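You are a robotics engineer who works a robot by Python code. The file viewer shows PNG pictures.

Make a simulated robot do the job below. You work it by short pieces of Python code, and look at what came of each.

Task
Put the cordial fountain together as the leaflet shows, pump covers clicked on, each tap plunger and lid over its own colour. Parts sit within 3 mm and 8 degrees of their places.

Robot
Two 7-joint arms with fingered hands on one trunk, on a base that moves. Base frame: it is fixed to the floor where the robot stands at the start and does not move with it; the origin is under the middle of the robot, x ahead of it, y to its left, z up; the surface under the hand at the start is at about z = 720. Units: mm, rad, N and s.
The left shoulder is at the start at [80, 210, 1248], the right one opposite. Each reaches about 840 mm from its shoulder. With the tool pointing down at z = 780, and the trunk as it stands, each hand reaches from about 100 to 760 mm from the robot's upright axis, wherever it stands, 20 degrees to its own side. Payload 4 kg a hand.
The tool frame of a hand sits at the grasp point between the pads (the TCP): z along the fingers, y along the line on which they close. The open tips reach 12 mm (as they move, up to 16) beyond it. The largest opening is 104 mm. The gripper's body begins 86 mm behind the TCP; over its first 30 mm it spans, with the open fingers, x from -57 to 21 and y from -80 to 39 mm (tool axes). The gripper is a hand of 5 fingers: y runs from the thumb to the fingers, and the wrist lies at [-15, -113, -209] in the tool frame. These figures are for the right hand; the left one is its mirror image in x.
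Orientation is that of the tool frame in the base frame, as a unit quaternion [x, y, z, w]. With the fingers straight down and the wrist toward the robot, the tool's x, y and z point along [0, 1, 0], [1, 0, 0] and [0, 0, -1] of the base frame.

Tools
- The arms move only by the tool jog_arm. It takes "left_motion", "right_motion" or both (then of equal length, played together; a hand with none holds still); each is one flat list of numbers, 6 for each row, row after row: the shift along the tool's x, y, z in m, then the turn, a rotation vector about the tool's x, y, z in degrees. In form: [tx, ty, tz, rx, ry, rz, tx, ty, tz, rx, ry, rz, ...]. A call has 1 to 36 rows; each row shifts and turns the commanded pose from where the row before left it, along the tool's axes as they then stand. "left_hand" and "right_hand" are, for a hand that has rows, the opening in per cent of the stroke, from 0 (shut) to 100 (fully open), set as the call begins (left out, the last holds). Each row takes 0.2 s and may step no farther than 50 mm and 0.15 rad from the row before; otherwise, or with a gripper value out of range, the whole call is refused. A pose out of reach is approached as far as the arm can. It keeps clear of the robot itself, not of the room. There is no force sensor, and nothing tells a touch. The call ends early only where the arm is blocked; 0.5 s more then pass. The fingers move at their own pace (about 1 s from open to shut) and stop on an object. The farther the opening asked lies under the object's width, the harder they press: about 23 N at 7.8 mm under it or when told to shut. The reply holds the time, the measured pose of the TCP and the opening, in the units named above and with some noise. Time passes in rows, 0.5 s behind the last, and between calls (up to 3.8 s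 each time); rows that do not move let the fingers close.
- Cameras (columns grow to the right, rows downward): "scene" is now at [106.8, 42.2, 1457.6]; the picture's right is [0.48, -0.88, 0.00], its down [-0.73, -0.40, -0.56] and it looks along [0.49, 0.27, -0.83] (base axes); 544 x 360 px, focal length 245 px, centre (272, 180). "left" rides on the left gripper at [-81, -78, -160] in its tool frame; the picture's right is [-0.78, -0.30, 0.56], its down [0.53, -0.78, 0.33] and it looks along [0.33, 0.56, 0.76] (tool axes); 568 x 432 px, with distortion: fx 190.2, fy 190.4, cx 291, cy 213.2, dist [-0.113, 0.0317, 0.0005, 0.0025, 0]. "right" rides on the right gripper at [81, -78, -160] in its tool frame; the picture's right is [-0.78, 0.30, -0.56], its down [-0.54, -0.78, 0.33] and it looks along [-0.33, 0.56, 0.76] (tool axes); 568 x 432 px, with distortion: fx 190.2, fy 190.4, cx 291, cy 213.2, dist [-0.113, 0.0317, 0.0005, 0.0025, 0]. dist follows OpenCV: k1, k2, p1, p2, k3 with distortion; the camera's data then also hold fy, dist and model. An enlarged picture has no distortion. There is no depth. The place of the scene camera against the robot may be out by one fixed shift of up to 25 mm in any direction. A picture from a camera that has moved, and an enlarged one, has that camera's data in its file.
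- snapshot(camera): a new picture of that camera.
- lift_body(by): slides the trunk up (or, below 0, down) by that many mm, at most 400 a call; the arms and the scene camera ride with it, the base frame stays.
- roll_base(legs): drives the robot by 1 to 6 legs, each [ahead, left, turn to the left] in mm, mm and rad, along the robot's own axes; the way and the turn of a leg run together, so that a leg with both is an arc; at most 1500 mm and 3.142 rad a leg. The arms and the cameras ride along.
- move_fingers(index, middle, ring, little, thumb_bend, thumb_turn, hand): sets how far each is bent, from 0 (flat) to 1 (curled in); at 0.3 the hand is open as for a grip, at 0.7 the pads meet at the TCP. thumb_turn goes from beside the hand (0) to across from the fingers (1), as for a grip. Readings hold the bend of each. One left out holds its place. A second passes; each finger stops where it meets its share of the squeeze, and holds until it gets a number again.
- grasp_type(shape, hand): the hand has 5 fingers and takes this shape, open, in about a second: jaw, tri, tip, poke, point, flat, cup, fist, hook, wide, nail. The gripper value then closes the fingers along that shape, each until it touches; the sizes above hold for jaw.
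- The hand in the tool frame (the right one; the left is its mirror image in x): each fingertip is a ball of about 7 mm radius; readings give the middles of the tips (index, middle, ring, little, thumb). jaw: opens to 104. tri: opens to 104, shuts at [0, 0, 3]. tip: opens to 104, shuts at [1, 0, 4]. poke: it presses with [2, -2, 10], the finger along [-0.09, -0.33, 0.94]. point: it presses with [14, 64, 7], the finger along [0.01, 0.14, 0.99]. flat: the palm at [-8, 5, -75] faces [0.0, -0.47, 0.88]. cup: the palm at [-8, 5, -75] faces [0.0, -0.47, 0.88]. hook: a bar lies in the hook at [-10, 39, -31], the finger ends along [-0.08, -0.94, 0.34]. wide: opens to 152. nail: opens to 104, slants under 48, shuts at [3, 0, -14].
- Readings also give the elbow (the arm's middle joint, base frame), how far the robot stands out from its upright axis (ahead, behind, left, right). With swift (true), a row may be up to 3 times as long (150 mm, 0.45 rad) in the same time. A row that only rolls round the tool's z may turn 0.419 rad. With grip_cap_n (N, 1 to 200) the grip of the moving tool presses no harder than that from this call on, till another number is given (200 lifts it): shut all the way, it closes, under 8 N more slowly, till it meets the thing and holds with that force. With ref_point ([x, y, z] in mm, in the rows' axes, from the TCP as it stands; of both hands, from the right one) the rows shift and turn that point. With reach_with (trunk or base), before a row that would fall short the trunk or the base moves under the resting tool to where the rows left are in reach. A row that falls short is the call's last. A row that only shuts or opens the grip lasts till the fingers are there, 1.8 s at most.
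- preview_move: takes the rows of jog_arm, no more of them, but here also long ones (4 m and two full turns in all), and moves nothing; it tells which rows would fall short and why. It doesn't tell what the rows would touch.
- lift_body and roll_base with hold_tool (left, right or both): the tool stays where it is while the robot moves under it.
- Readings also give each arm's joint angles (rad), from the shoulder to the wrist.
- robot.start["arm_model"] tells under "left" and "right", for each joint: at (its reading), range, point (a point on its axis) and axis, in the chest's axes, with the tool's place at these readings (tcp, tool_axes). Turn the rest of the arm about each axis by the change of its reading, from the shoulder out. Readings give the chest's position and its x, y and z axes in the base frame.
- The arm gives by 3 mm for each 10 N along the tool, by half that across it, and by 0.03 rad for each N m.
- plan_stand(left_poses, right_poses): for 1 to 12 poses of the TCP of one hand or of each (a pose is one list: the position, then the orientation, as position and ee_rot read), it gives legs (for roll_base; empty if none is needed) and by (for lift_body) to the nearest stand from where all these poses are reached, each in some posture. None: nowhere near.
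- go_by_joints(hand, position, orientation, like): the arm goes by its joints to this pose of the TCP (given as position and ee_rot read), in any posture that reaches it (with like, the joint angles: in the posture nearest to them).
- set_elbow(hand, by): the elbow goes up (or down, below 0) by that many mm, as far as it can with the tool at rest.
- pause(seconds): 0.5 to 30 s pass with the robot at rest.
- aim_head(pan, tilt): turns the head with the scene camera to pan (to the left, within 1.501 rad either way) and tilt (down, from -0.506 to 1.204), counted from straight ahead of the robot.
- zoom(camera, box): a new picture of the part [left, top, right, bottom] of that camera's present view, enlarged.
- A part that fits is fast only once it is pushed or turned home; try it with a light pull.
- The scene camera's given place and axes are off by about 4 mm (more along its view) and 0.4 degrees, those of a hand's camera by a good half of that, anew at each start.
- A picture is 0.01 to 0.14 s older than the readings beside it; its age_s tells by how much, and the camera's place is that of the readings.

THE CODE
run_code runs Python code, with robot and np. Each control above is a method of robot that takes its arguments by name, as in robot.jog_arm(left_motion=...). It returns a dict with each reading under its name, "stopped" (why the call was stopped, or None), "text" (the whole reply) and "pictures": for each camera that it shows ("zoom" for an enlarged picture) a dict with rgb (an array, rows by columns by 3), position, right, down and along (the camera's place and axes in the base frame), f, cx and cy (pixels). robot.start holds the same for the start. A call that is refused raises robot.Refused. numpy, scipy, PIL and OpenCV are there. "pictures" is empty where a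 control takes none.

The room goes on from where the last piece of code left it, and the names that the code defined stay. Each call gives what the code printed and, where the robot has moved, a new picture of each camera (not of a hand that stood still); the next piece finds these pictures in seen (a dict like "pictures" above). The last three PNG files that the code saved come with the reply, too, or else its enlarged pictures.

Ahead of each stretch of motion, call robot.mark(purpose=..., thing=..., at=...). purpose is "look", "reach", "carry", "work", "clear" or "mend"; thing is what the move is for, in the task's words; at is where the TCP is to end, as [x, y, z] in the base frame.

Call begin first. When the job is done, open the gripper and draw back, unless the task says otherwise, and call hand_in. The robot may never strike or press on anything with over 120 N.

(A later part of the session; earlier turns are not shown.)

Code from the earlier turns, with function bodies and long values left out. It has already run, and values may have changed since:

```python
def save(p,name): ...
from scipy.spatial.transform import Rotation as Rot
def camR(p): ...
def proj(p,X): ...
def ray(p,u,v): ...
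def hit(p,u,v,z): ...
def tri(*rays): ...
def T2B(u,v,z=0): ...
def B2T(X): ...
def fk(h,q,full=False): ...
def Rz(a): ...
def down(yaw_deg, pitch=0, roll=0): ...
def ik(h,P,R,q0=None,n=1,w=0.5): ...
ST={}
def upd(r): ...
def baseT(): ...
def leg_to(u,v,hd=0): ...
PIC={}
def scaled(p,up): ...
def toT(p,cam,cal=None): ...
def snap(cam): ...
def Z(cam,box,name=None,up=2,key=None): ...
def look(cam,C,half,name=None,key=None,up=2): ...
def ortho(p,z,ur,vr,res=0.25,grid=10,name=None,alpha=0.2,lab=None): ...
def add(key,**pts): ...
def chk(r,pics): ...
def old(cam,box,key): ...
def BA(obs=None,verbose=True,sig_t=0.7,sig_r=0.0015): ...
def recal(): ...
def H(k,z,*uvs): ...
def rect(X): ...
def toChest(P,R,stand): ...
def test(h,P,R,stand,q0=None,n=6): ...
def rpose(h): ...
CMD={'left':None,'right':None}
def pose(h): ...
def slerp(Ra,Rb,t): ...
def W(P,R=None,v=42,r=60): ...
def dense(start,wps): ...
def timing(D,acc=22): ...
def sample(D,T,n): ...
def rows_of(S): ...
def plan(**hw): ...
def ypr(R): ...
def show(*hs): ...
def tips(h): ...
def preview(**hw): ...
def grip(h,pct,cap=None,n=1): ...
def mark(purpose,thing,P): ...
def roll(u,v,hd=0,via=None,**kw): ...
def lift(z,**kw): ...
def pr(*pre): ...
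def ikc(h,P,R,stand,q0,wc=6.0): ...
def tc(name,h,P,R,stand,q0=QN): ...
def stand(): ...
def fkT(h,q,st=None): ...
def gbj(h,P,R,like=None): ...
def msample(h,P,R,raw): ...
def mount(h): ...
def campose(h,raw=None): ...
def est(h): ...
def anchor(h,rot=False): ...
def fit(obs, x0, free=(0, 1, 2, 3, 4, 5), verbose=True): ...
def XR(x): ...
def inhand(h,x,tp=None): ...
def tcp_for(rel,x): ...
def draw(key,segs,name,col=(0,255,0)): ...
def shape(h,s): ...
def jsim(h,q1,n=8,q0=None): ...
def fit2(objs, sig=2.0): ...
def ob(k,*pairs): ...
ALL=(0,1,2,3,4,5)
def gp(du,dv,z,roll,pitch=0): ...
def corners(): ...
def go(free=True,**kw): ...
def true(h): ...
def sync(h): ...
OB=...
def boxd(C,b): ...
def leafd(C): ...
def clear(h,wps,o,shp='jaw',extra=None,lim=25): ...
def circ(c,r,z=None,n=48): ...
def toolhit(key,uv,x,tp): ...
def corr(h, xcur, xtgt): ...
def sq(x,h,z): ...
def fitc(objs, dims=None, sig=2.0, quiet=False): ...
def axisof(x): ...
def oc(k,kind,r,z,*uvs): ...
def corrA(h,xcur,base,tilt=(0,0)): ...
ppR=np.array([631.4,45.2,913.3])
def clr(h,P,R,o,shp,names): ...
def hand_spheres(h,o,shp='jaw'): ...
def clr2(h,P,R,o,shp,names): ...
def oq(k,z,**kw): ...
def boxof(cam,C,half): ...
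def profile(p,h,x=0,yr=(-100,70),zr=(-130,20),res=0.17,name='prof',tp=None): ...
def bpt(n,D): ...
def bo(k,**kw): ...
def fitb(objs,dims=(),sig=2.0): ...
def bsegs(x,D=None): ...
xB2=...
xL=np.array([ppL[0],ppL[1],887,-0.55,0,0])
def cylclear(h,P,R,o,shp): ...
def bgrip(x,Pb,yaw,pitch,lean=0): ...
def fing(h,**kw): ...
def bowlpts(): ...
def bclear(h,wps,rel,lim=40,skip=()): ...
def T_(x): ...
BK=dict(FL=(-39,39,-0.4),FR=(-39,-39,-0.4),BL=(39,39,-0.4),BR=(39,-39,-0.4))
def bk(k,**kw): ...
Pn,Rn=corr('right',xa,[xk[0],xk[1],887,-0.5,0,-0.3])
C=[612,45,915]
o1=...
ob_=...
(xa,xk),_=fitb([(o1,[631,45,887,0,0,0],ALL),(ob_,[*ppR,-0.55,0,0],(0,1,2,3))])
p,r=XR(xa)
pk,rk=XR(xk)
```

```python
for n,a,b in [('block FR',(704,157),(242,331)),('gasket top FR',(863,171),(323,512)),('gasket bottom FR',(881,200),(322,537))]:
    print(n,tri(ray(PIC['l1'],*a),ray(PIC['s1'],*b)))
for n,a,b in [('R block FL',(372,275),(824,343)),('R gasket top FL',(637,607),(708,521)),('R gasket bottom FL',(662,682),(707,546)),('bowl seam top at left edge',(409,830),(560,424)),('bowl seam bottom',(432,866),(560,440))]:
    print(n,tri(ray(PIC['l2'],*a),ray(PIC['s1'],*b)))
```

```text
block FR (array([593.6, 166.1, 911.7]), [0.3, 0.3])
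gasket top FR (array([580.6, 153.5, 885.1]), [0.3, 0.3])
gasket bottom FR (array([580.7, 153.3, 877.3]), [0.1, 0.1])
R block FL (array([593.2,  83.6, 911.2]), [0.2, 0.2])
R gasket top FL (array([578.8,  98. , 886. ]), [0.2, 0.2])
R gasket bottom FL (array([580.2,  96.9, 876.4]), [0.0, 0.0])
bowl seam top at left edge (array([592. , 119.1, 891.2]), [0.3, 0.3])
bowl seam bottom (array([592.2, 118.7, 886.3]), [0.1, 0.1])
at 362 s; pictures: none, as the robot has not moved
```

```python
xbR=xa.copy()
OB['bowlR']=[[496,-29,887],[702,118,1037]]
GF=[-132.6,0,93]
q0=np.array([0.6,0.8,-0.8,1.6,0.5,-1.0,0])
Pg,Rg=bgrip(xB2,GF,0,-21); print(Pg)
for st in [(-30,-60,0,1251),(-30,0,0,1251),(0,40,0,1251),(20,80,-0.2,1251),(0,-100,0,1251)]:
    print(st); q=tc('  pre','right',Pg+[0,0,100],Rg,st,q0); q=tc('  pick','right',Pg,Rg,st,q); q=tc('  mid','right',Pg+[60,20,170],Rg,st,q); q=tc('  up','right',Pg+[125,60,345],Rg,st,q)
for st in [(0,340,0,1251),(0,400,0,1251),(-30,400,0,1251),(0,300,0,1251)]:
  for yw in(0,15):
    print(st,yw); P,R=bgrip(xL,GF,yw,-24); q=tc('  over','right',P+[0,0,170],R,st,q0); q=tc('  place','right',P,R,st,q)
```

```text
[ 374.3 -380.   812.5]
(-30, -60, 0, 1251)
  pre err 0.0 [0.19, -0.3, 0.38, 2.12, 0.59, -0.93, -0.55] margin 0.44 elbow [ -55. -243.  968.]
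  pick err 0.0 [0.43, -0.35, 0.16, 1.82, 0.79, -0.67, -0.9] margin 0.74 elbow [ -59. -218.  974.]
  mid err 0.1 [0.43, 0.03, -0.01, 2.15, 0.32, -1.21, -0.31] margin 0.42 elbow [  39. -266.  949.]
  up err 0.1 [1.13, 1.39, -1.18, 2.04, 0.79, -1.34, 0.86] margin 0.53 elbow [ 158. -544. 1187.]
(-30, 0, 0, 1251)
  pre err 0.0 [-0.2, -0.22, 0.94, 2.01, 0.78, -1.04, -0.68] margin 0.56 elbow [ -28. -210.  959.]
  pick err 0.0 [0.24, -0.23, 0.51, 1.72, 0.92, -0.81, -1.03] margin 0.84 elbow [ -31. -181.  961.]
  mid err 0.1 [0.67, 0.13, -0.04, 2.05, 0.5, -1.28, -0.48] margin 0.52 elbow [  64. -223.  949.]
  up err 0.0 [1.22, 1.23, -1.04, 1.97, 0.84, -1.33, 0.56] margin 0.59 elbow [ 128. -479. 1140.]
(0, 40, 0, 1251)
  pre err 0.0 [-0.4, -0.29, 1.27, 1.96, 0.96, -1.08, -0.78] margin 0.61 elbow [ -12. -188.  963.]
  pick err 0.0 [0.08, -0.22, 0.82, 1.68, 1.05, -0.93, -1.15] margin 0.89 elbow [   2. -150.  959.]
  mid err 0.1 [0.77, 0.15, 0.07, 2.03, 0.64, -1.37, -0.63] margin 0.53 elbow [  97. -186.  950.]
  up err 0.1 [1.29, 1.08, -0.88, 2.0, 0.88, -1.41, 0.34] margin 0.56 elbow [ 135. -424. 1096.]
(20, 80, -0.2, 1251)
  pre err 0.0 [0.66, 0.07, 0.2, 1.84, 0.81, -1.31, -0.96] margin 0.70 elbow [  59. -140.  949.]
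  pick err 0.0 [0.22, -0.01, 0.62, 1.57, 0.93, -1.07, -1.23] margin 0.94 elbow [  42. -123.  950.]
  mid err 0.0 [0.85, 0.26, -0.24, 1.9, 0.68, -1.32, -0.59] margin 0.66 elbow [  81. -196.  955.]
  up err 0.0 [1.16, 1.19, -0.99, 1.87, 0.98, -1.25, 0.32] margin 0.70 elbow [  98. -414. 1129.]
(0, -100, 0, 1251)
  pre err 0.1 [0.42, -0.48, 0.09, 2.24, 0.53, -0.85, -0.58] margin 0.33 elbow [ -64. -244.  993.]
  pick err 0.0 [0.46, -0.51, 0.06, 1.91, 0.77, -0.56, -0.91] margin 0.64 elbow [ -68. -237.  998.]
  mid err 0.1 [-0.39, -0.16, 0.63, 2.28, 0.2, -1.14, -0.09] margin 0.28 elbow [  16. -324.  956.]
  up err 0.1 [-0.99, 1.49, 1.23, 2.16, -0.81, -1.38, -1.04] margin 0.41 elbow [ 227.  -51. 1218.]
(0, 340, 0, 1251) 0
  over err 0.1 [0.8, 1.55, -1.35, 2.17, 0.64, -1.51, 1.31] margin 0.39 elbow [ 273. -100. 1238.]
  place err 0.0 [0.19, 0.06, -0.47, 2.08, -0.27, -1.1, 0.29] margin 0.49 elbow [ 78. 120. 949.]
(0, 340, 0, 1251) 15
  over err 0.1 [0.95, 1.36, -1.24, 2.16, 0.76, -1.26, 0.89] margin 0.40 elbow [ 233. -120. 1181.]
  place err 0.0 [0.4, 0.07, -0.48, 2.07, 0.19, -1.08, -0.15] margin 0.50 elbow [ 78. 120. 949.]
(0, 400, 0, 1251) 0
  over err 0.1 [1.04, 1.44, -1.28, 2.2, 0.68, -1.39, 1.09] margin 0.36 elbow [ 212.  -77. 1204.]
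  place err 0.1 [1.29, 0.79, -1.77, 2.1, -0.0, -1.08, 0.93] margin 0.46 elbow [ 120.  -24. 1041.]
(0, 400, 0, 1251) 15
  over err 0.1 [1.13, 1.22, -1.14, 2.15, 0.88, -1.23, 0.6] margin 0.41 elbow [ 181.  -71. 1138.]
  place err 0.0 [0.53, 0.08, -0.36, 2.06, 0.42, -1.13, -0.38] margin 0.51 elbow [ 79. 181. 949.]
(-30, 400, 0, 1251) 0
  over err 0.1 [0.98, 1.41, -1.27, 2.09, 0.65, -1.35, 1.03] margin 0.47 elbow [ 197.  -67. 1195.]
  place err 0.0 [0.53, 0.15, -0.59, 2.0, -0.02, -1.07, 0.11] margin 0.56 elbow [ 67. 166. 950.]
(-30, 400, 0, 1251) 15
  over err 0.0 [1.06, 1.22, -1.13, 2.04, 0.86, -1.19, 0.56] margin 0.52 elbow [ 169.  -64. 1139.]
  place err 0.0 [0.61, 0.19, -0.49, 1.96, 0.42, -1.1, -0.31] margin 0.61 elbow [ 75. 160. 951.]
(0, 300, 0, 1251) 0
  over err 0.1 [0.64, 1.6, -1.38, 2.12, 0.63, -1.58, 1.41] margin 0.42 elbow [ 308. -105. 1254.]
  place err 0.0 [-0.14, 0.1, -0.3, 2.03, -0.41, -1.15, 0.43] margin 0.54 elbow [ 91.  85. 949.]
(0, 300, 0, 1251) 15
  over err 0.1 [0.8, 1.42, -1.28, 2.14, 0.69, -1.33, 1.03] margin 0.42 elbow [ 271. -137. 1199.]
  place err 0.0 [0.21, 0.09, -0.45, 2.05, 0.03, -1.06, 0.01] margin 0.52 elbow [ 85.  79. 949.]
at 362 s; pictures: none, as the robot has not moved
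```

```python
P,R=CMD['right']
mark('clear','clear bowl on the lime side',P+[0,0,85])
go(right=[W(P+[0,0,3],R,v=3)],free=False)
fing('right',index=0.57,middle=0.57,thumb_bend=0.55,ring=0.57,little=0.57)
look('scene',[600,45,962],[110,80,80],'s0'); draw('s0',bsegs(xbR),'s0')
p,r=XR(xbR); print((tips('right')-p)@r)
```

```text
right P [618.9 -26.7 983.4] ypr [101.2 -23.2  10.4] open 0.8 | read-cmd [2.  1.3 1. ] [-0.   0.1  0. ] elbow [ 401. -196. 1130.] q [0.68, 1.19, -1.15, 0.69, 2.02, -1.91, -1.64]
t 363.3 chest z 1250.5 stopped None
   cam-cmd right [-0.5  0.3  0.5]
[0.57, 0.56, 0.56, 0.56, 0.53, 1.0] [[6.6, 25.0, 3.1], [-10.6, 24.5, 3.8], [-27.8, 26.2, 0.2], [-42.2, 28.2, -11.5], [-3.4, -26.8, 1.9]] None
[[-24.8 -51.3 102. ]
 [ -8.6 -46.9  98.2]
 [  8.3 -41.9  99.2]
 [ 24.7 -40.3 108.1]
 [ -5.4 -95.5  80.5]]
at 365 s; pictures: scene, right, s0.png
```

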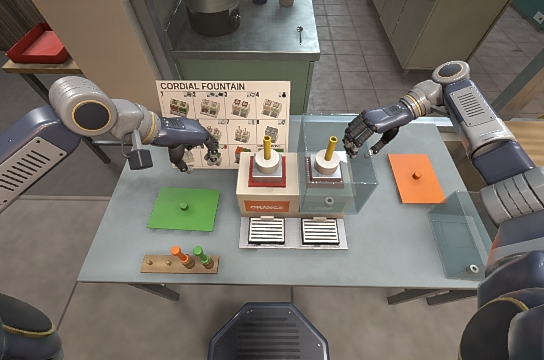

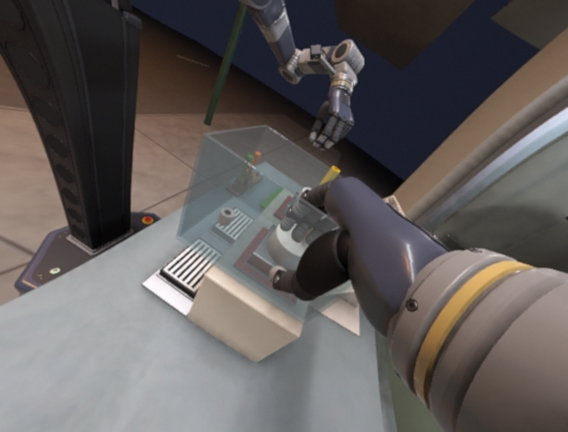

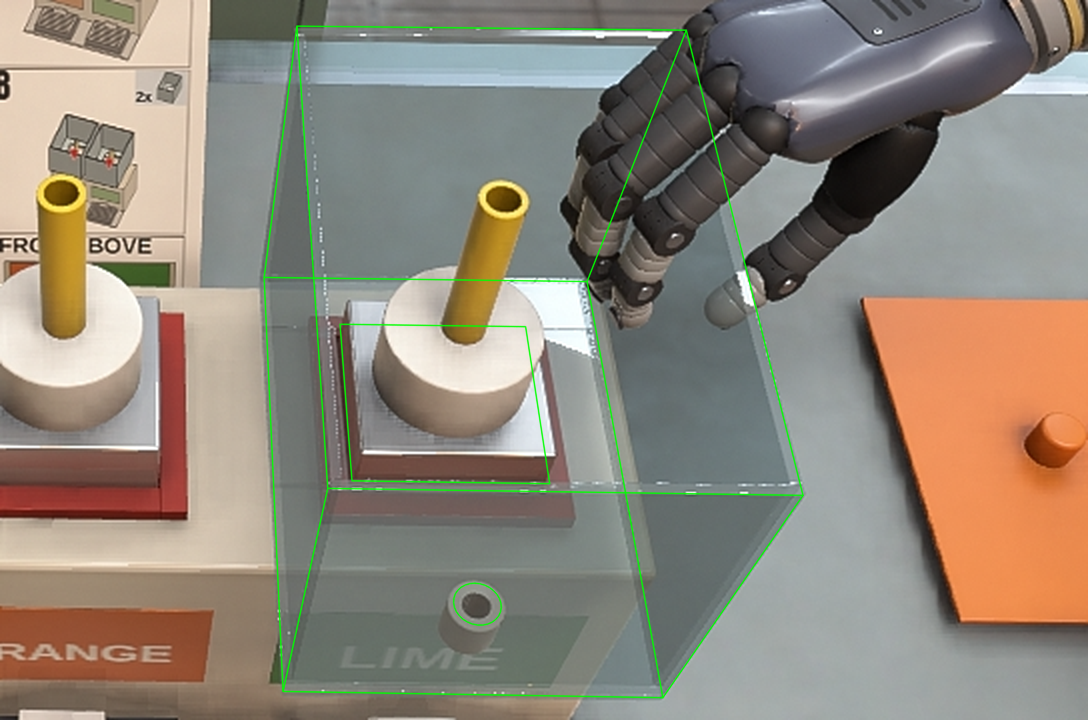

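```python
P,R=CMD['right']; Pg,Rg=bgrip(xB2,GF,0,-21); b=baseT(); tgt=np.array([-5,60]); dP=np.array([b[0]-tgt[0],b[1]-tgt[1],0])
wr=[W(P+[0,3,12],R,v=8),W(P+[0,4,85],R,v=25),W([570,-130,1065],slerp(R,Rg,0.45),r=75),W(Pg+dP+[0,0,112],Rg,r=75)]
clear('right',wr[1:],36,'jaw')
go(right=wr[:2])
mark('reach','second clear bowl',Pg)
go(right=wr[2:])
roll(*tgt,0); sync('left'); sync('right'); show()
look('right',[470,-388,795],[110,80,78],'r0'); look('scene',[470,-388,795],[112,85,80],'s0')
```

```text
near pinR 17 at [617.0, -28.0, 982.0] part [-28.0, 25.0, 0.0]
  near tuR 25 at [617.0, -28.0, 982.0] part [-29.0, 40.0, -38.0]
  near bowlR -10 at [617.0, -28.0, 982.0] part [6.0, 40.0, -35.0]
6 rows: every row is in reach
right P [ 616.9  -22.9 1067.1] ypr [100.9 -23.2  10.6] open 38.3 | read-cmd [ 0.   1.1 -0.3] [-0.1  0.2 -0.2] elbow [ 405. -209. 1156.] q [0.71, 1.3, -1.08, 0.8, 2.11, -1.96, -1.44]
t 366.2 chest z 1249.9 stopped None
   cam-cmd right [-0.9 -0.1  0.8]
16 rows: every row is in reach
right P [ 500.  -241.4  922.4] ypr [ -3.9 -21.1   0. ] open 38.1 | read-cmd [ 1.3  0.8 -2.1] [ 0.  -0.1  0.1] elbow [188.  -7. 946.] q [1.88, 0.04, -0.78, 1.91, 0.86, -1.34, -0.95]
t 370.4 chest z 1250.1 stopped None
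   cam-cmd right [ 0.5 -0.9 -2.2]
base [-2.9 56.7  0. ] None
left P [ 436.6  214.1 1016.3] ypr [-54.   -0.1  -0.2] open 34.4 | read-cmd [ 0.2 -0.4 -0.4] [0.  0.  0.1] elbow [ 183.  530. 1145.] q [1.1, 1.24, -1.43, 1.92, 1.42, -1.17, -0.19]
right P [ 375.2 -385.6  922.8] ypr [ -4.  -21.1   0. ] open 38.1 | read-cmd [ 0.7 -0.7  0.4] [-0.  -0.1  0.1] elbow [  63. -145.  946.] q [1.88, 0.04, -0.78, 1.91, 0.87, -1.34, -0.95]
t 372.6 chest z 1250.9 stopped None
at 373 s; pictures: scene, right, left, r0.png, s0.png
```

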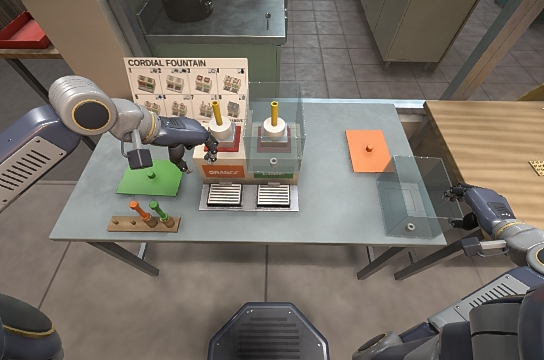

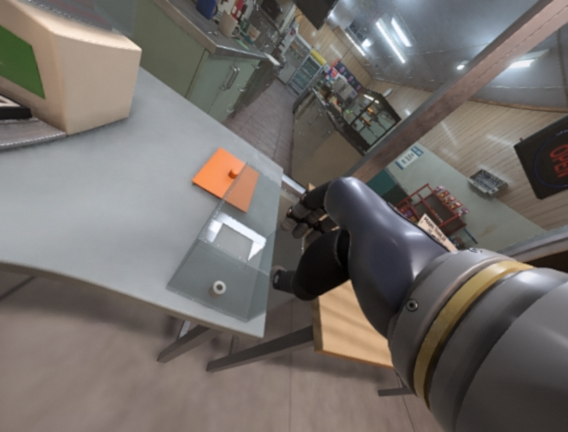

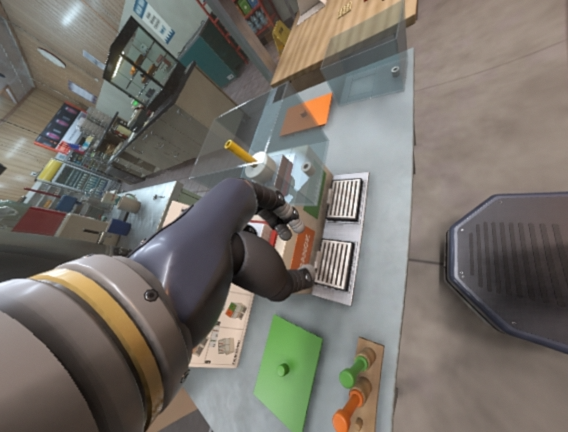

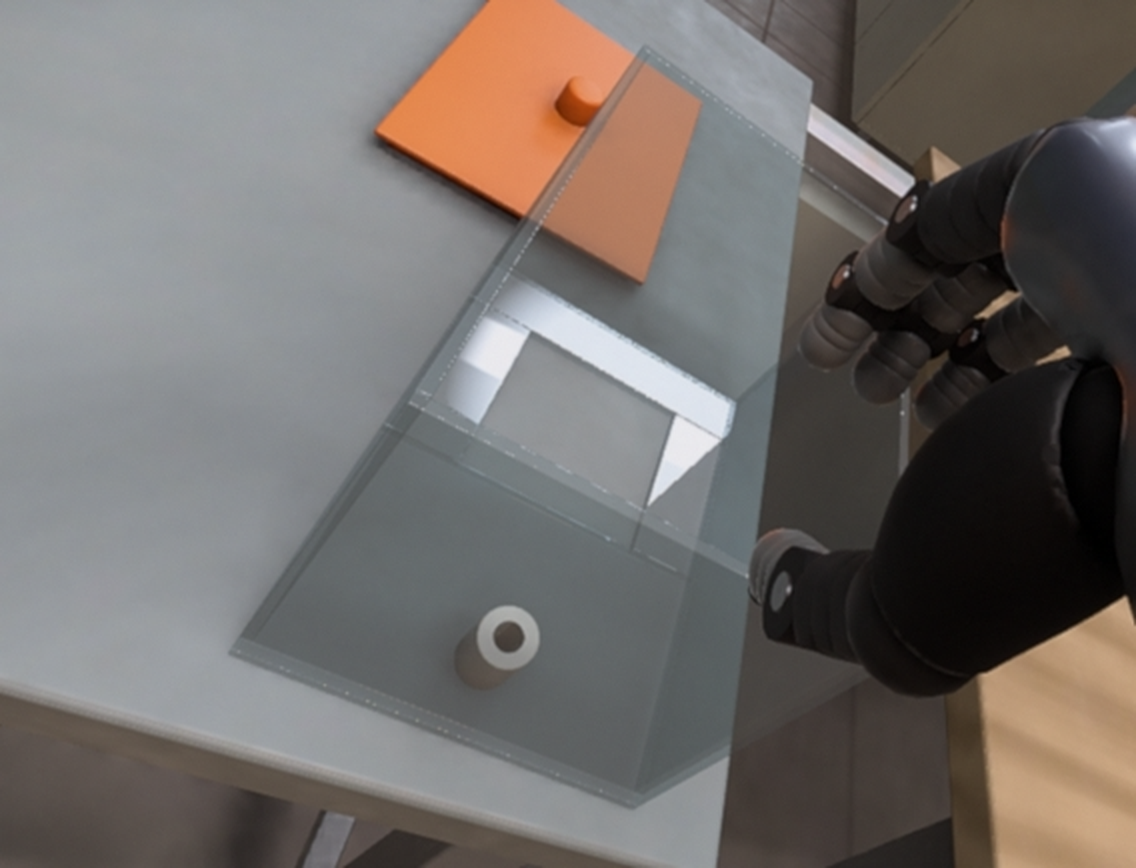

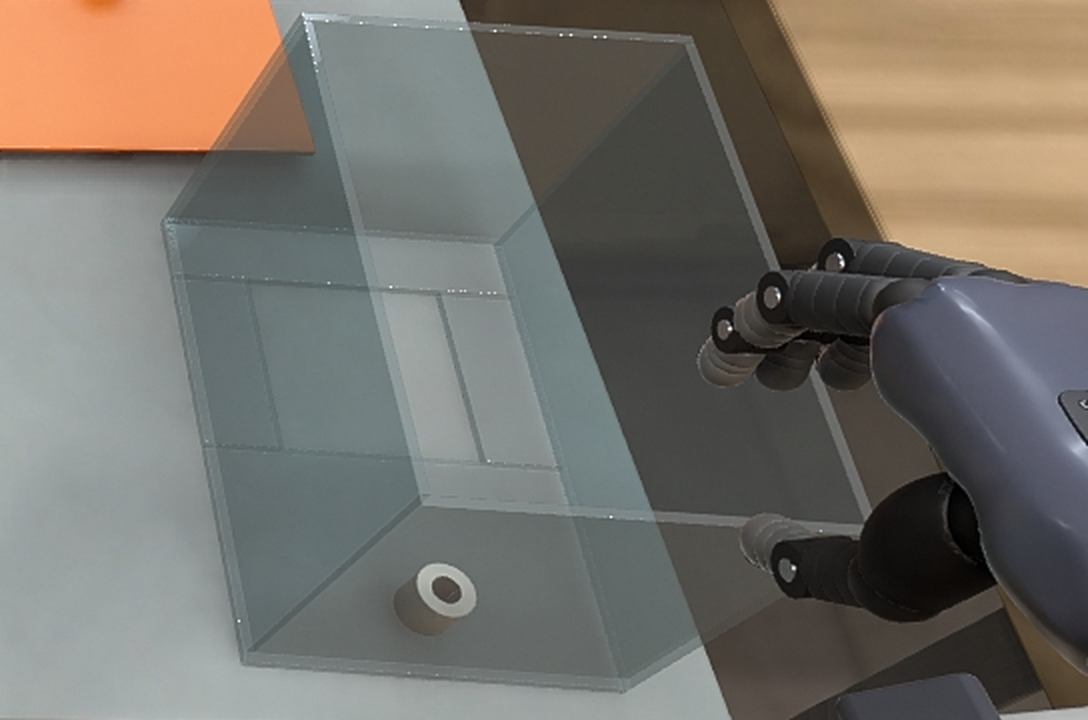

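```python
o2=bo('s0',tBL=(302,13),tBR=(692,36),tFL=(419,505),bFL=(241,665),bFR=(624,693),bBL=(161,222),seat=(447,589),hBL=(249,281),hBR=(439,292),hFR=(483,462))+bo('r0',tBL=(644,44),tFL=(406,405),bFL=(229,653),bFR=(635,809),seat=(509,637),hBL=(530,331),hBR=(676,414))
(xB2,),_=fitb([(o2,xB2,(0,1,2,3))])
xB2[2]=719.6; GF=[-132.6,3,92]; Pg,Rg=bgrip(xB2,GF,0,-20); print(Pg,ST['right_bend'],ST['right_fingertips'])
preview(right=[W(Pg,Rg),W(Pg+[10,0,100],Rg),W(Pg+[60,20,200],Rg),W(Pg+[125,70,345],Rg)])
```

```text
fit [ 506.8 -390.   719.3   -4.     0.     0. ]
{}
res [('s0', 'tBL', 2), ('s0', 'tBR', 2), ('s0', 'tFL', 2), ('s0', 'bFL', 0), ('s0', 'bFR', 1), ('s0', 'bBL', 0), ('s0', 'seat', 2), ('s0', 'hBL', 2), ('s0', 'hBR', 1), ('s0', 'hFR', 2), ('r0', 'tBL', 1), ('r0', 'tFL', 1), ('r0', 'bFL', 1), ('r0', 'bFR', 1), ('r0', 'seat', 0), ('r0', 'hBL', 2), ('r0', 'hBR', 1)] shifts {'s0': [0.0, -0.8, -0.0], 'r0': [-0.0, 0.8, 0.0]}
[ 374.7 -377.8  811.6] [0.56, 0.56, 0.56, 0.56, 0.53, 1.0] [[5.8, 24.9, 4.0], [-10.6, 24.5, 3.8], [-27.6, 26.5, -0.3], [-42.2, 28.2, -11.5], [-3.4, -26.8, 1.9]]
13 rows: every row is in reach
at 373 s; pictures: scene
```

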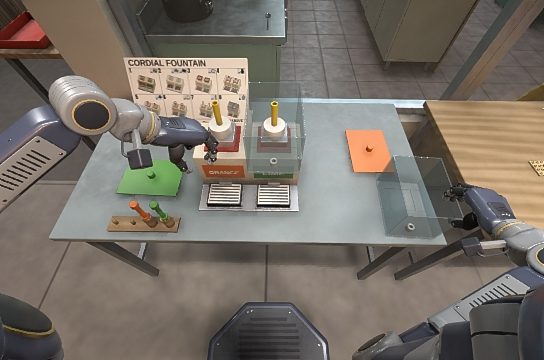

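```python
go(right=[W(Pg+[4,0,75],Rg,v=22),W(Pg+[4,0,18],Rg,v=20),W(Pg+[1.5,0,0],Rg,v=7)])
d=est('right')[0]-CMD['right'][0]; print(d)
if abs(d[2])<3:
    fing('right',index=0.76,middle=0.725,thumb_bend=0.76,ring=0.62,little=0.62)
    upd(robot.jog_arm(right_motion=[0.]*6*2)); show('right'); print(ST['right_bend'],ST['right_fingertips'])
look('right',[470,-388,795],[110,80,78],'r0'); look('scene',[470,-388,795],[112,85,80],'s0'); draw('s0',bsegs(xB2),'s0')
```

```text
8 rows: every row is in reach
right P [ 376.  -375.5  811.3] ypr [ -3.9 -20.1   0. ] open 38.1 | read-cmd [-0.2  2.3 -0.3] [ 0.  -0.1  0.1] elbow [  64. -108.  953.] q [1.55, -0.09, -0.43, 1.64, 0.9, -1.13, -1.28]
t 374.5 chest z 1250.8 stopped None
   cam-cmd right [-0.6  2.  -1. ]
[-0.4  2.1 -0.7]
[0.71, 0.7, 0.62, 0.64, 0.71, 1.0] [[5.4, 7.6, 2.0], [-12.2, 6.5, 3.1], [-28.2, 18.1, 0.5], [-40.8, 18.3, -12.3], [-0.3, -7.4, 2.7]] None
right P [ 375.6 -375.5  811.8] ypr [ -4.1 -19.5  -0.2] open 1.6 | read-cmd [-0.7  2.3  0.2] [-0.2  0.5 -0.2] elbow [  66. -108.  951.] q [1.55, -0.09, -0.43, 1.64, 0.89, -1.13, -1.27]
t 376.4 chest z 1250.8 stopped None
[0.71, 0.71, 0.62, 0.62, 0.71, 1.0] [[7.0, 7.3, 1.7], [-11.6, 8.0, 1.6], [-28.2, 18.1, 0.5], [-42.2, 20.2, -12.3], [-0.3, -7.4, 2.7]]
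at 376 s; pictures: scene, right, r0.png, s0.png
```

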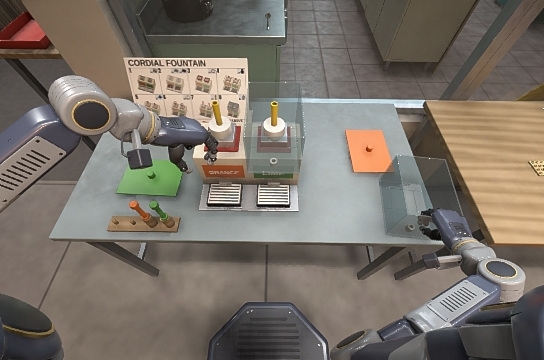

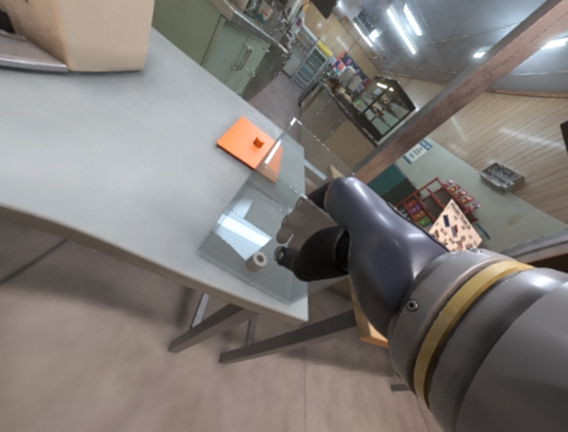

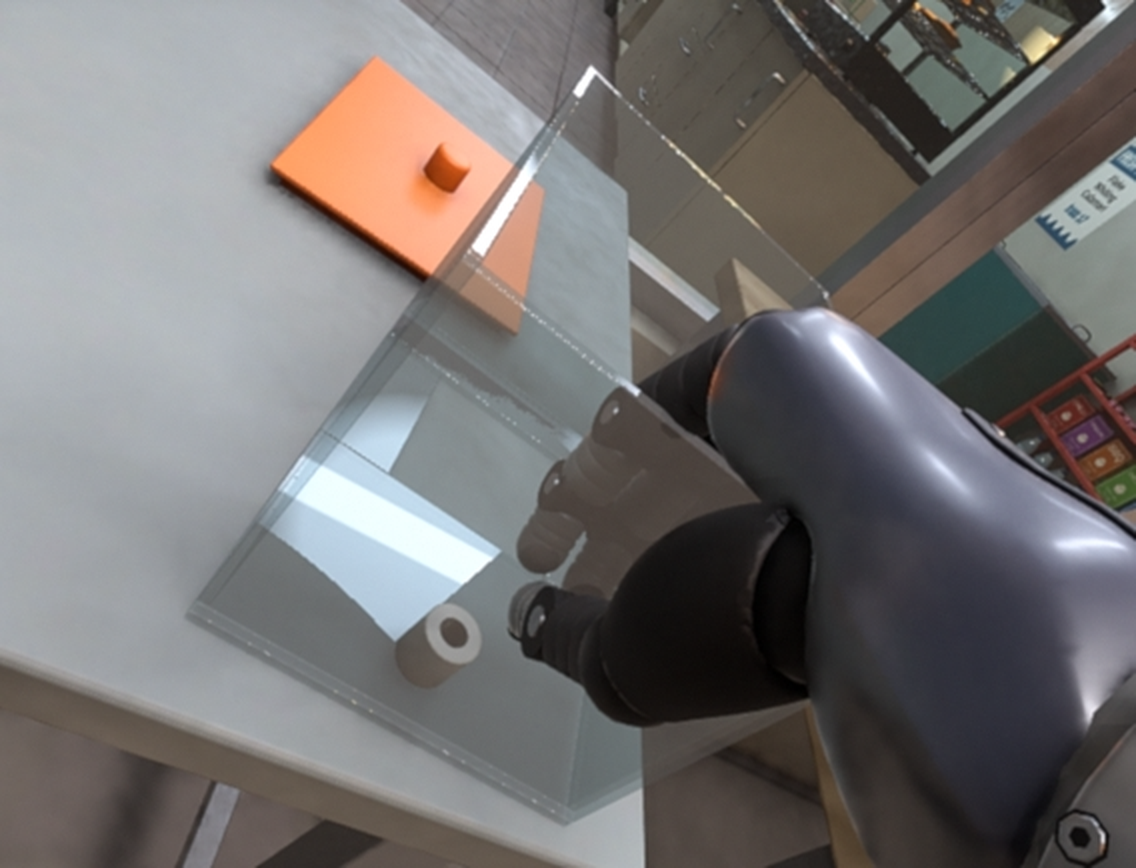

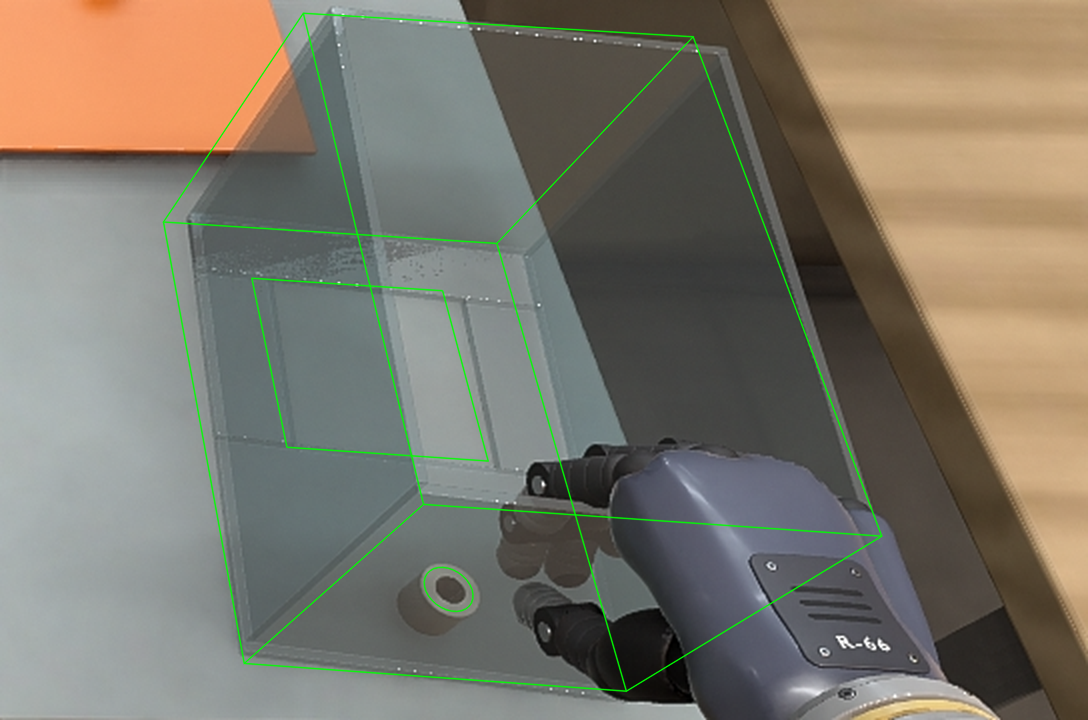

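```python
P,R=CMD['right']
mark('carry','second clear bowl to the orange side',bgrip(xL,GF,0,-22)[0])
go(right=[W(P+[0,0,10],R,v=3),W(P+[2,6,32],R,v=6)],post=2,free=False); print(ST['right_bend'],ST['right_fingertips'])
look('scene',[470,-395,820],[115,105,85],'s0'); look('right',[470,-395,820],[110,90,80],'r0')
```

```text
8 rows: every row is in reach
right P [ 378.5 -369.5  841.7] ypr [ -4.1 -19.7   0.1] open 2.0 | read-cmd [ 0.3  2.3 -1.9] [ 0.1  0.3 -0.1] elbow [  71. -108.  952.] q [1.53, -0.08, -0.43, 1.74, 0.85, -1.19, -1.17]
t 378.5 chest z 1250.8 stopped None
   cam-cmd right [-0.9  0.5 -1.5]
[0.71, 0.71, 0.62, 0.63, 0.7, 1.0] [[7.0, 7.8, -0.1], [-10.9, 6.3, 1.8], [-28.2, 18.1, 0.5], [-43.0, 19.6, -11.6], [0.0, -8.2, 3.0]]
at 379 s; pictures: scene, right, s0.png, r0.png
```

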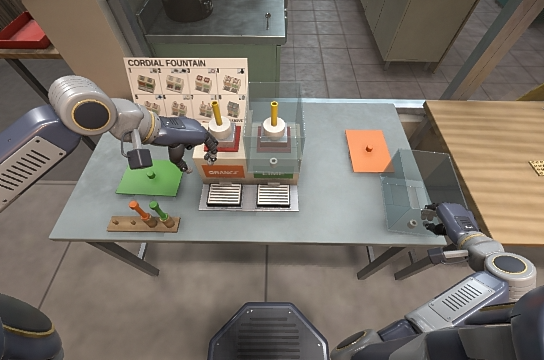

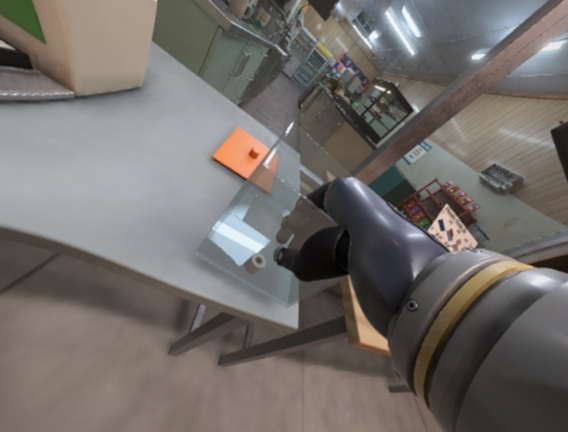

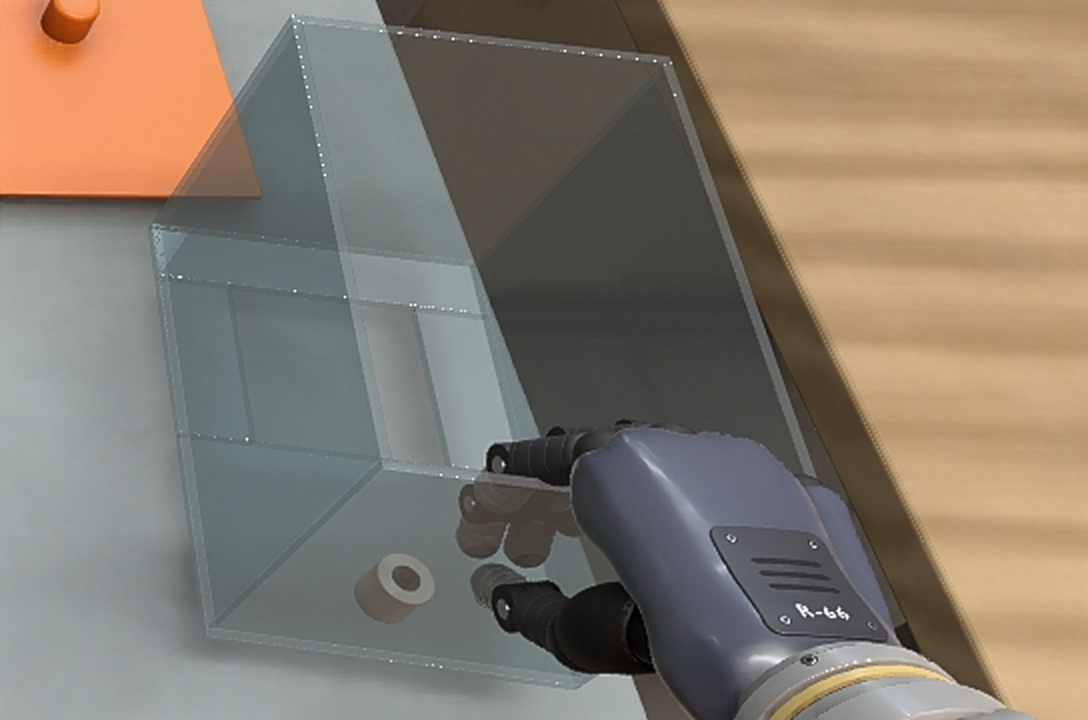

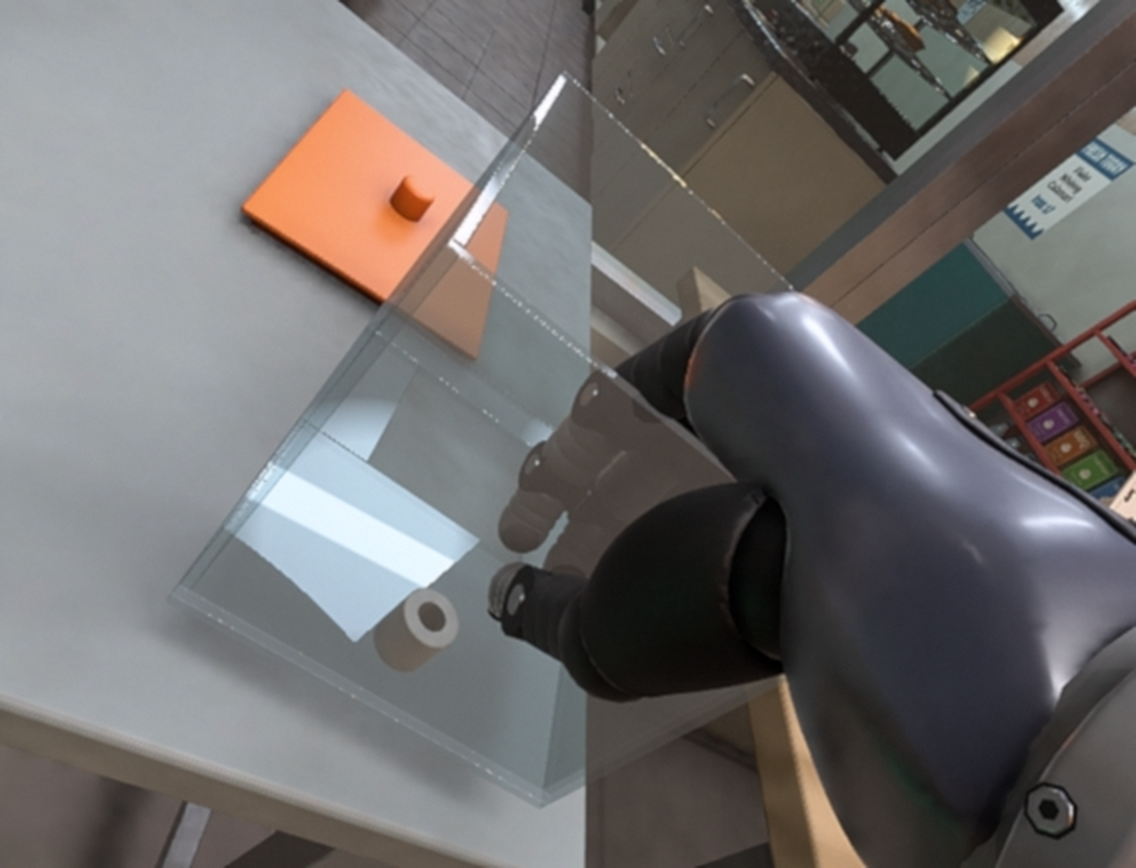

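```python
o2=bo('s0',tBL=(291,15),tBR=(671,57),tFL=(378,469),bFL=(205,636),bFR=(577,688),bBL=(149,226),seat=(406,579),hBL=(228,285),hBR=(414,307),hFL=(252,441))+bo('r0',tBL=(563,71),tFL=(441,242),bFL=(167,597),bFR=(540,807),seat=(431,616),hFL=(367,461))
(xa,),_=fitb([(o2,xB2+[0,0,25,-5,0,0],ALL)]); rel_a=inhand('right',xa); p,r=XR(xa); print((tips('right')-p)@r)
OB.pop('B2',None)
way=[[515,-385,830,-6,0,0],[580,-345,980,-3,0,0],[631,-190,1068,-0.5,0,0]]
wr=[W(*T_(x),v=26,r=25) for x in way]; wr[0]['v']=20
for w in wr: print(w['P'].round(),ypr(w['R']))
bclear('right',wr,rel_a); clear('right',wr,10,'jaw'); preview(right=wr)
q=np.array(ST['right_joint angles'])
for w in wr: q=tc('w','right',w['P'],w['R'],stand(),q)
st=(-5,400,0,1251); q=tc('over','right',*T_(xL+[0,0,180,0,0,0]),st,q); q=tc('place','right',*T_(xL),st,q)
```

```text
fit [ 506.4 -391.6  745.4   -7.7    1.4    0.5]
{}
res [('s0', 'tBL', 1), ('s0', 'tBR', 2), ('s0', 'tFL', 2), ('s0', 'bFL', 4), ('s0', 'bFR', 2), ('s0', 'bBL', 2), ('s0', 'seat', 2), ('s0', 'hBL', 3), ('s0', 'hBR', 2), ('s0', 'hFL', 4), ('r0', 'tBL', 1), ('r0', 'tFL', 1), ('r0', 'bFL', 1), ('r0', 'bFR', 1), ('r0', 'seat', 1), ('r0', 'hFL', 1)] shifts {'s0': [0.4, -0.8, -0.0], 'r0': [-0.4, 0.8, 0.0]}
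[[-125.2   13.    95.9]
 [-124.8   -4.9   93.7]
 [-113.2  -21.5   99.3]
 [-115.2  -36.3  111.3]
 [-138.6    5.1   87.3]]
[ 384. -367.  923.] [ -2.1 -21.1  -0.5]
[ 448. -334. 1073.] [  0.9 -21.1  -0.5]
[ 498. -184. 1161.] [  3.4 -21.1  -0.5]
19 rows: every row is in reach
w err 0.1 [0.45, 0.0, 0.61, 1.94, 0.83, -1.34, -0.95] margin 0.62 elbow [  68. -137.  949.]
w err 0.1 [1.16, 0.49, -0.42, 2.06, 0.77, -1.55, -0.32] margin 0.45 elbow [ 121. -273.  976.]
w err 0.1 [1.19, 1.36, -1.13, 2.13, 0.89, -1.32, 0.75] margin 0.44 elbow [ 171. -430. 1177.]
over err 0.1 [1.02, 1.47, -1.21, 2.14, 0.82, -1.37, 0.98] margin 0.43 elbow [ 212.  -75. 1212.]
place err 0.0 [0.4, 0.1, -0.41, 2.07, 0.06, -1.16, -0.02] margin 0.49 elbow [ 83. 177. 949.]
at 379 s; pictures: scene
```

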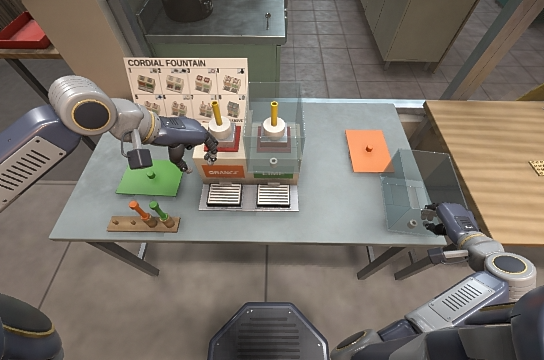

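```python
way=[[515,-385,830,-6,0,0],[580,-330,990,-3,0,0],[625,-220,1062,-1,0,0],[632,-140,1070,-0.5,0,0]]
wr=[W(*T_(x),v=26,r=25) for x in way]; wr[0]['v']=20; wr[-1]['v']=18
bclear('right',wr,rel_a)
go(right=wr)
look('scene',[600,-140,1140],[115,90,90],'s0')
Pq,Rq=est('right'); xq=np.r_[Pq+Rq@rel_a[0],Rot.from_matrix(Rq@rel_a[1]).as_euler('ZYX',degrees=True)]; print(xq); draw('s0',bsegs(xq),'s0')
look('left',[600,-100,1100],[115,120,90],'l0'); draw('l0',bsegs(xq),'l0')
```

```text
22 rows: every row is in reach
right P [ 500.6 -133.1 1162.2] ypr [  3.4 -21.1  -0.2] open 2.4 | read-cmd [ 1.1  1.4 -1.1] [0.3 0.  0.2] elbow [ 258. -303. 1063.] q [0.65, 0.95, -0.7, 2.14, 0.48, -1.76, 0.48]
t 383.8 chest z 1249.3 stopped None
   cam-cmd right [ 1.1  1.9 -0. ]
[ 633.2 -137.6 1069.7   -0.4   -0.1    0.2]
at 384 s; pictures: scene, right, s0.png, l0.png
```

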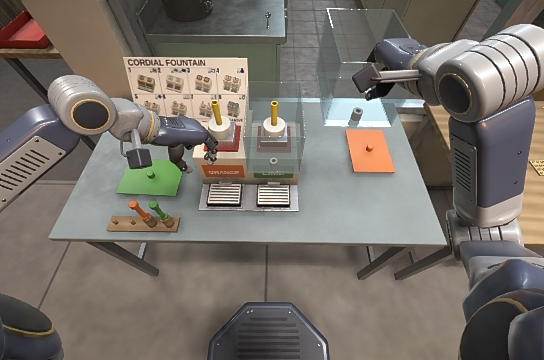

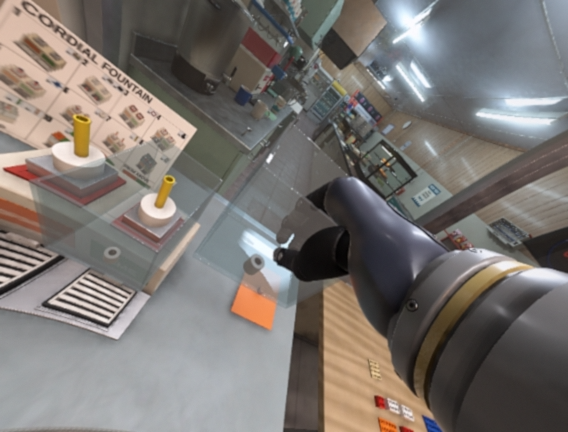

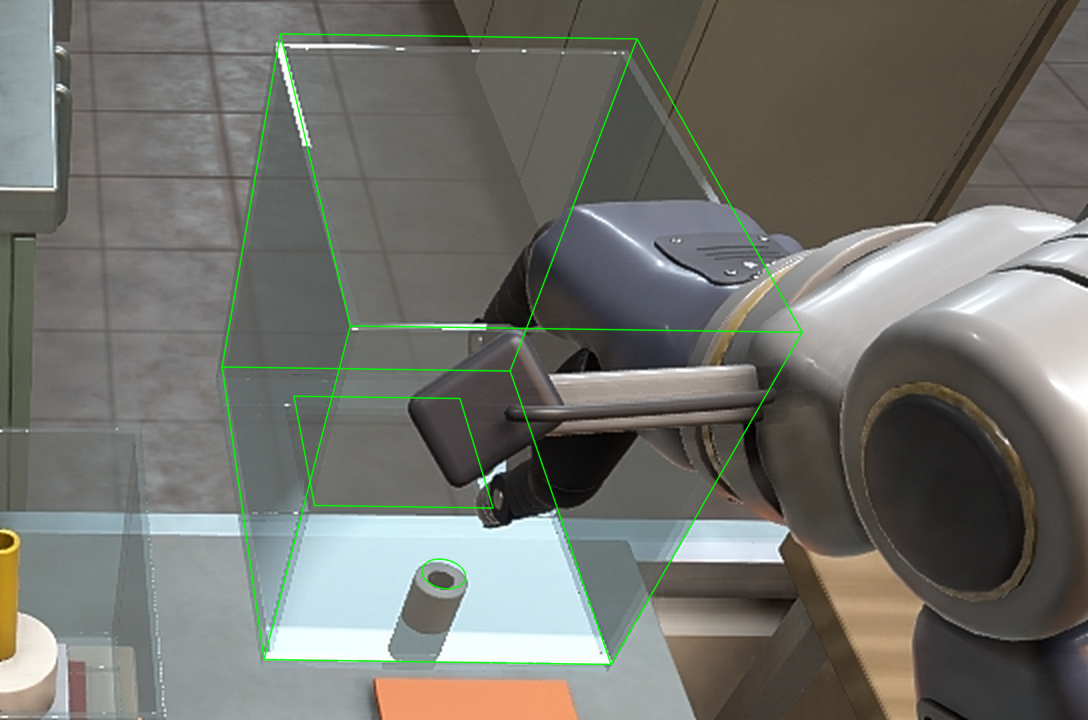

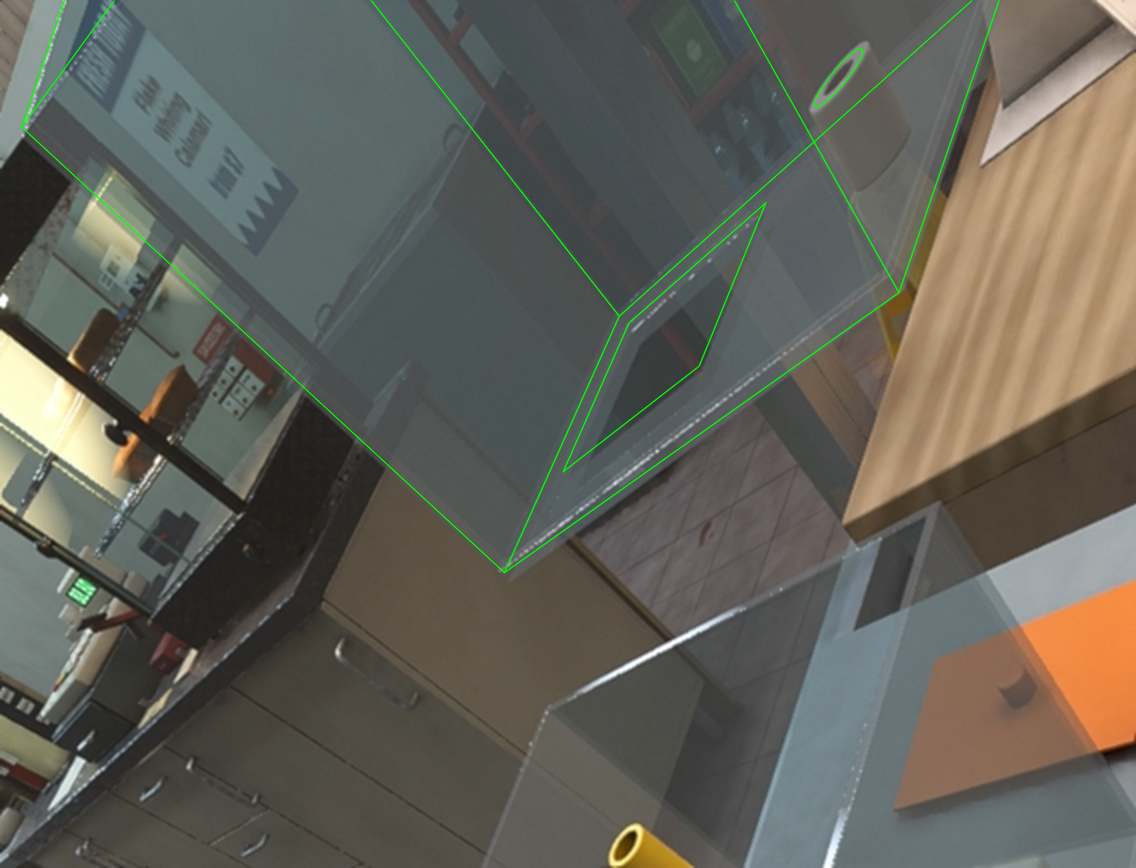

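```python
b=baseT(); roll(b[0],b[1]+343,0); sync('left'); sync('right'); show(); print(ST['right_fingertips'])
C=[600,205,1130]
look('scene',C,[115,85,95],'s0'); look('right',C,[115,85,95],'r0'); look('left',C,[115,85,95],'l0')
```

```text
base [ -2.4 398.2   0. ] None
left P [ 435.   555.9 1016.7] ypr [-54.   -0.   -0.2] open 34.4 | read-cmd [-0.5  0.3  0.8] [0. 0. 0.] elbow [ 183.  873. 1145.] q [1.1, 1.24, -1.43, 1.92, 1.42, -1.17, -0.19]
right P [ 500.2  208.3 1163.4] ypr [  3.5 -21.   -0.5] open 2.5 | read-cmd [-0.2 -0.2  0.3] [ 0.  0. -0.] elbow [ 257.   35. 1065.] q [0.65, 0.96, -0.7, 2.14, 0.48, -1.77, 0.47]
t 386.7 chest z 1248.8 stopped None
[[7.0, 7.8, -0.1], [-9.8, 6.3, 2.7], [-28.2, 18.1, 0.5], [-40.8, 21.6, -12.3], [0.7, -8.0, 2.8]]
at 387 s; pictures: scene, right, left, s0.png, r0.png, l0.png
```

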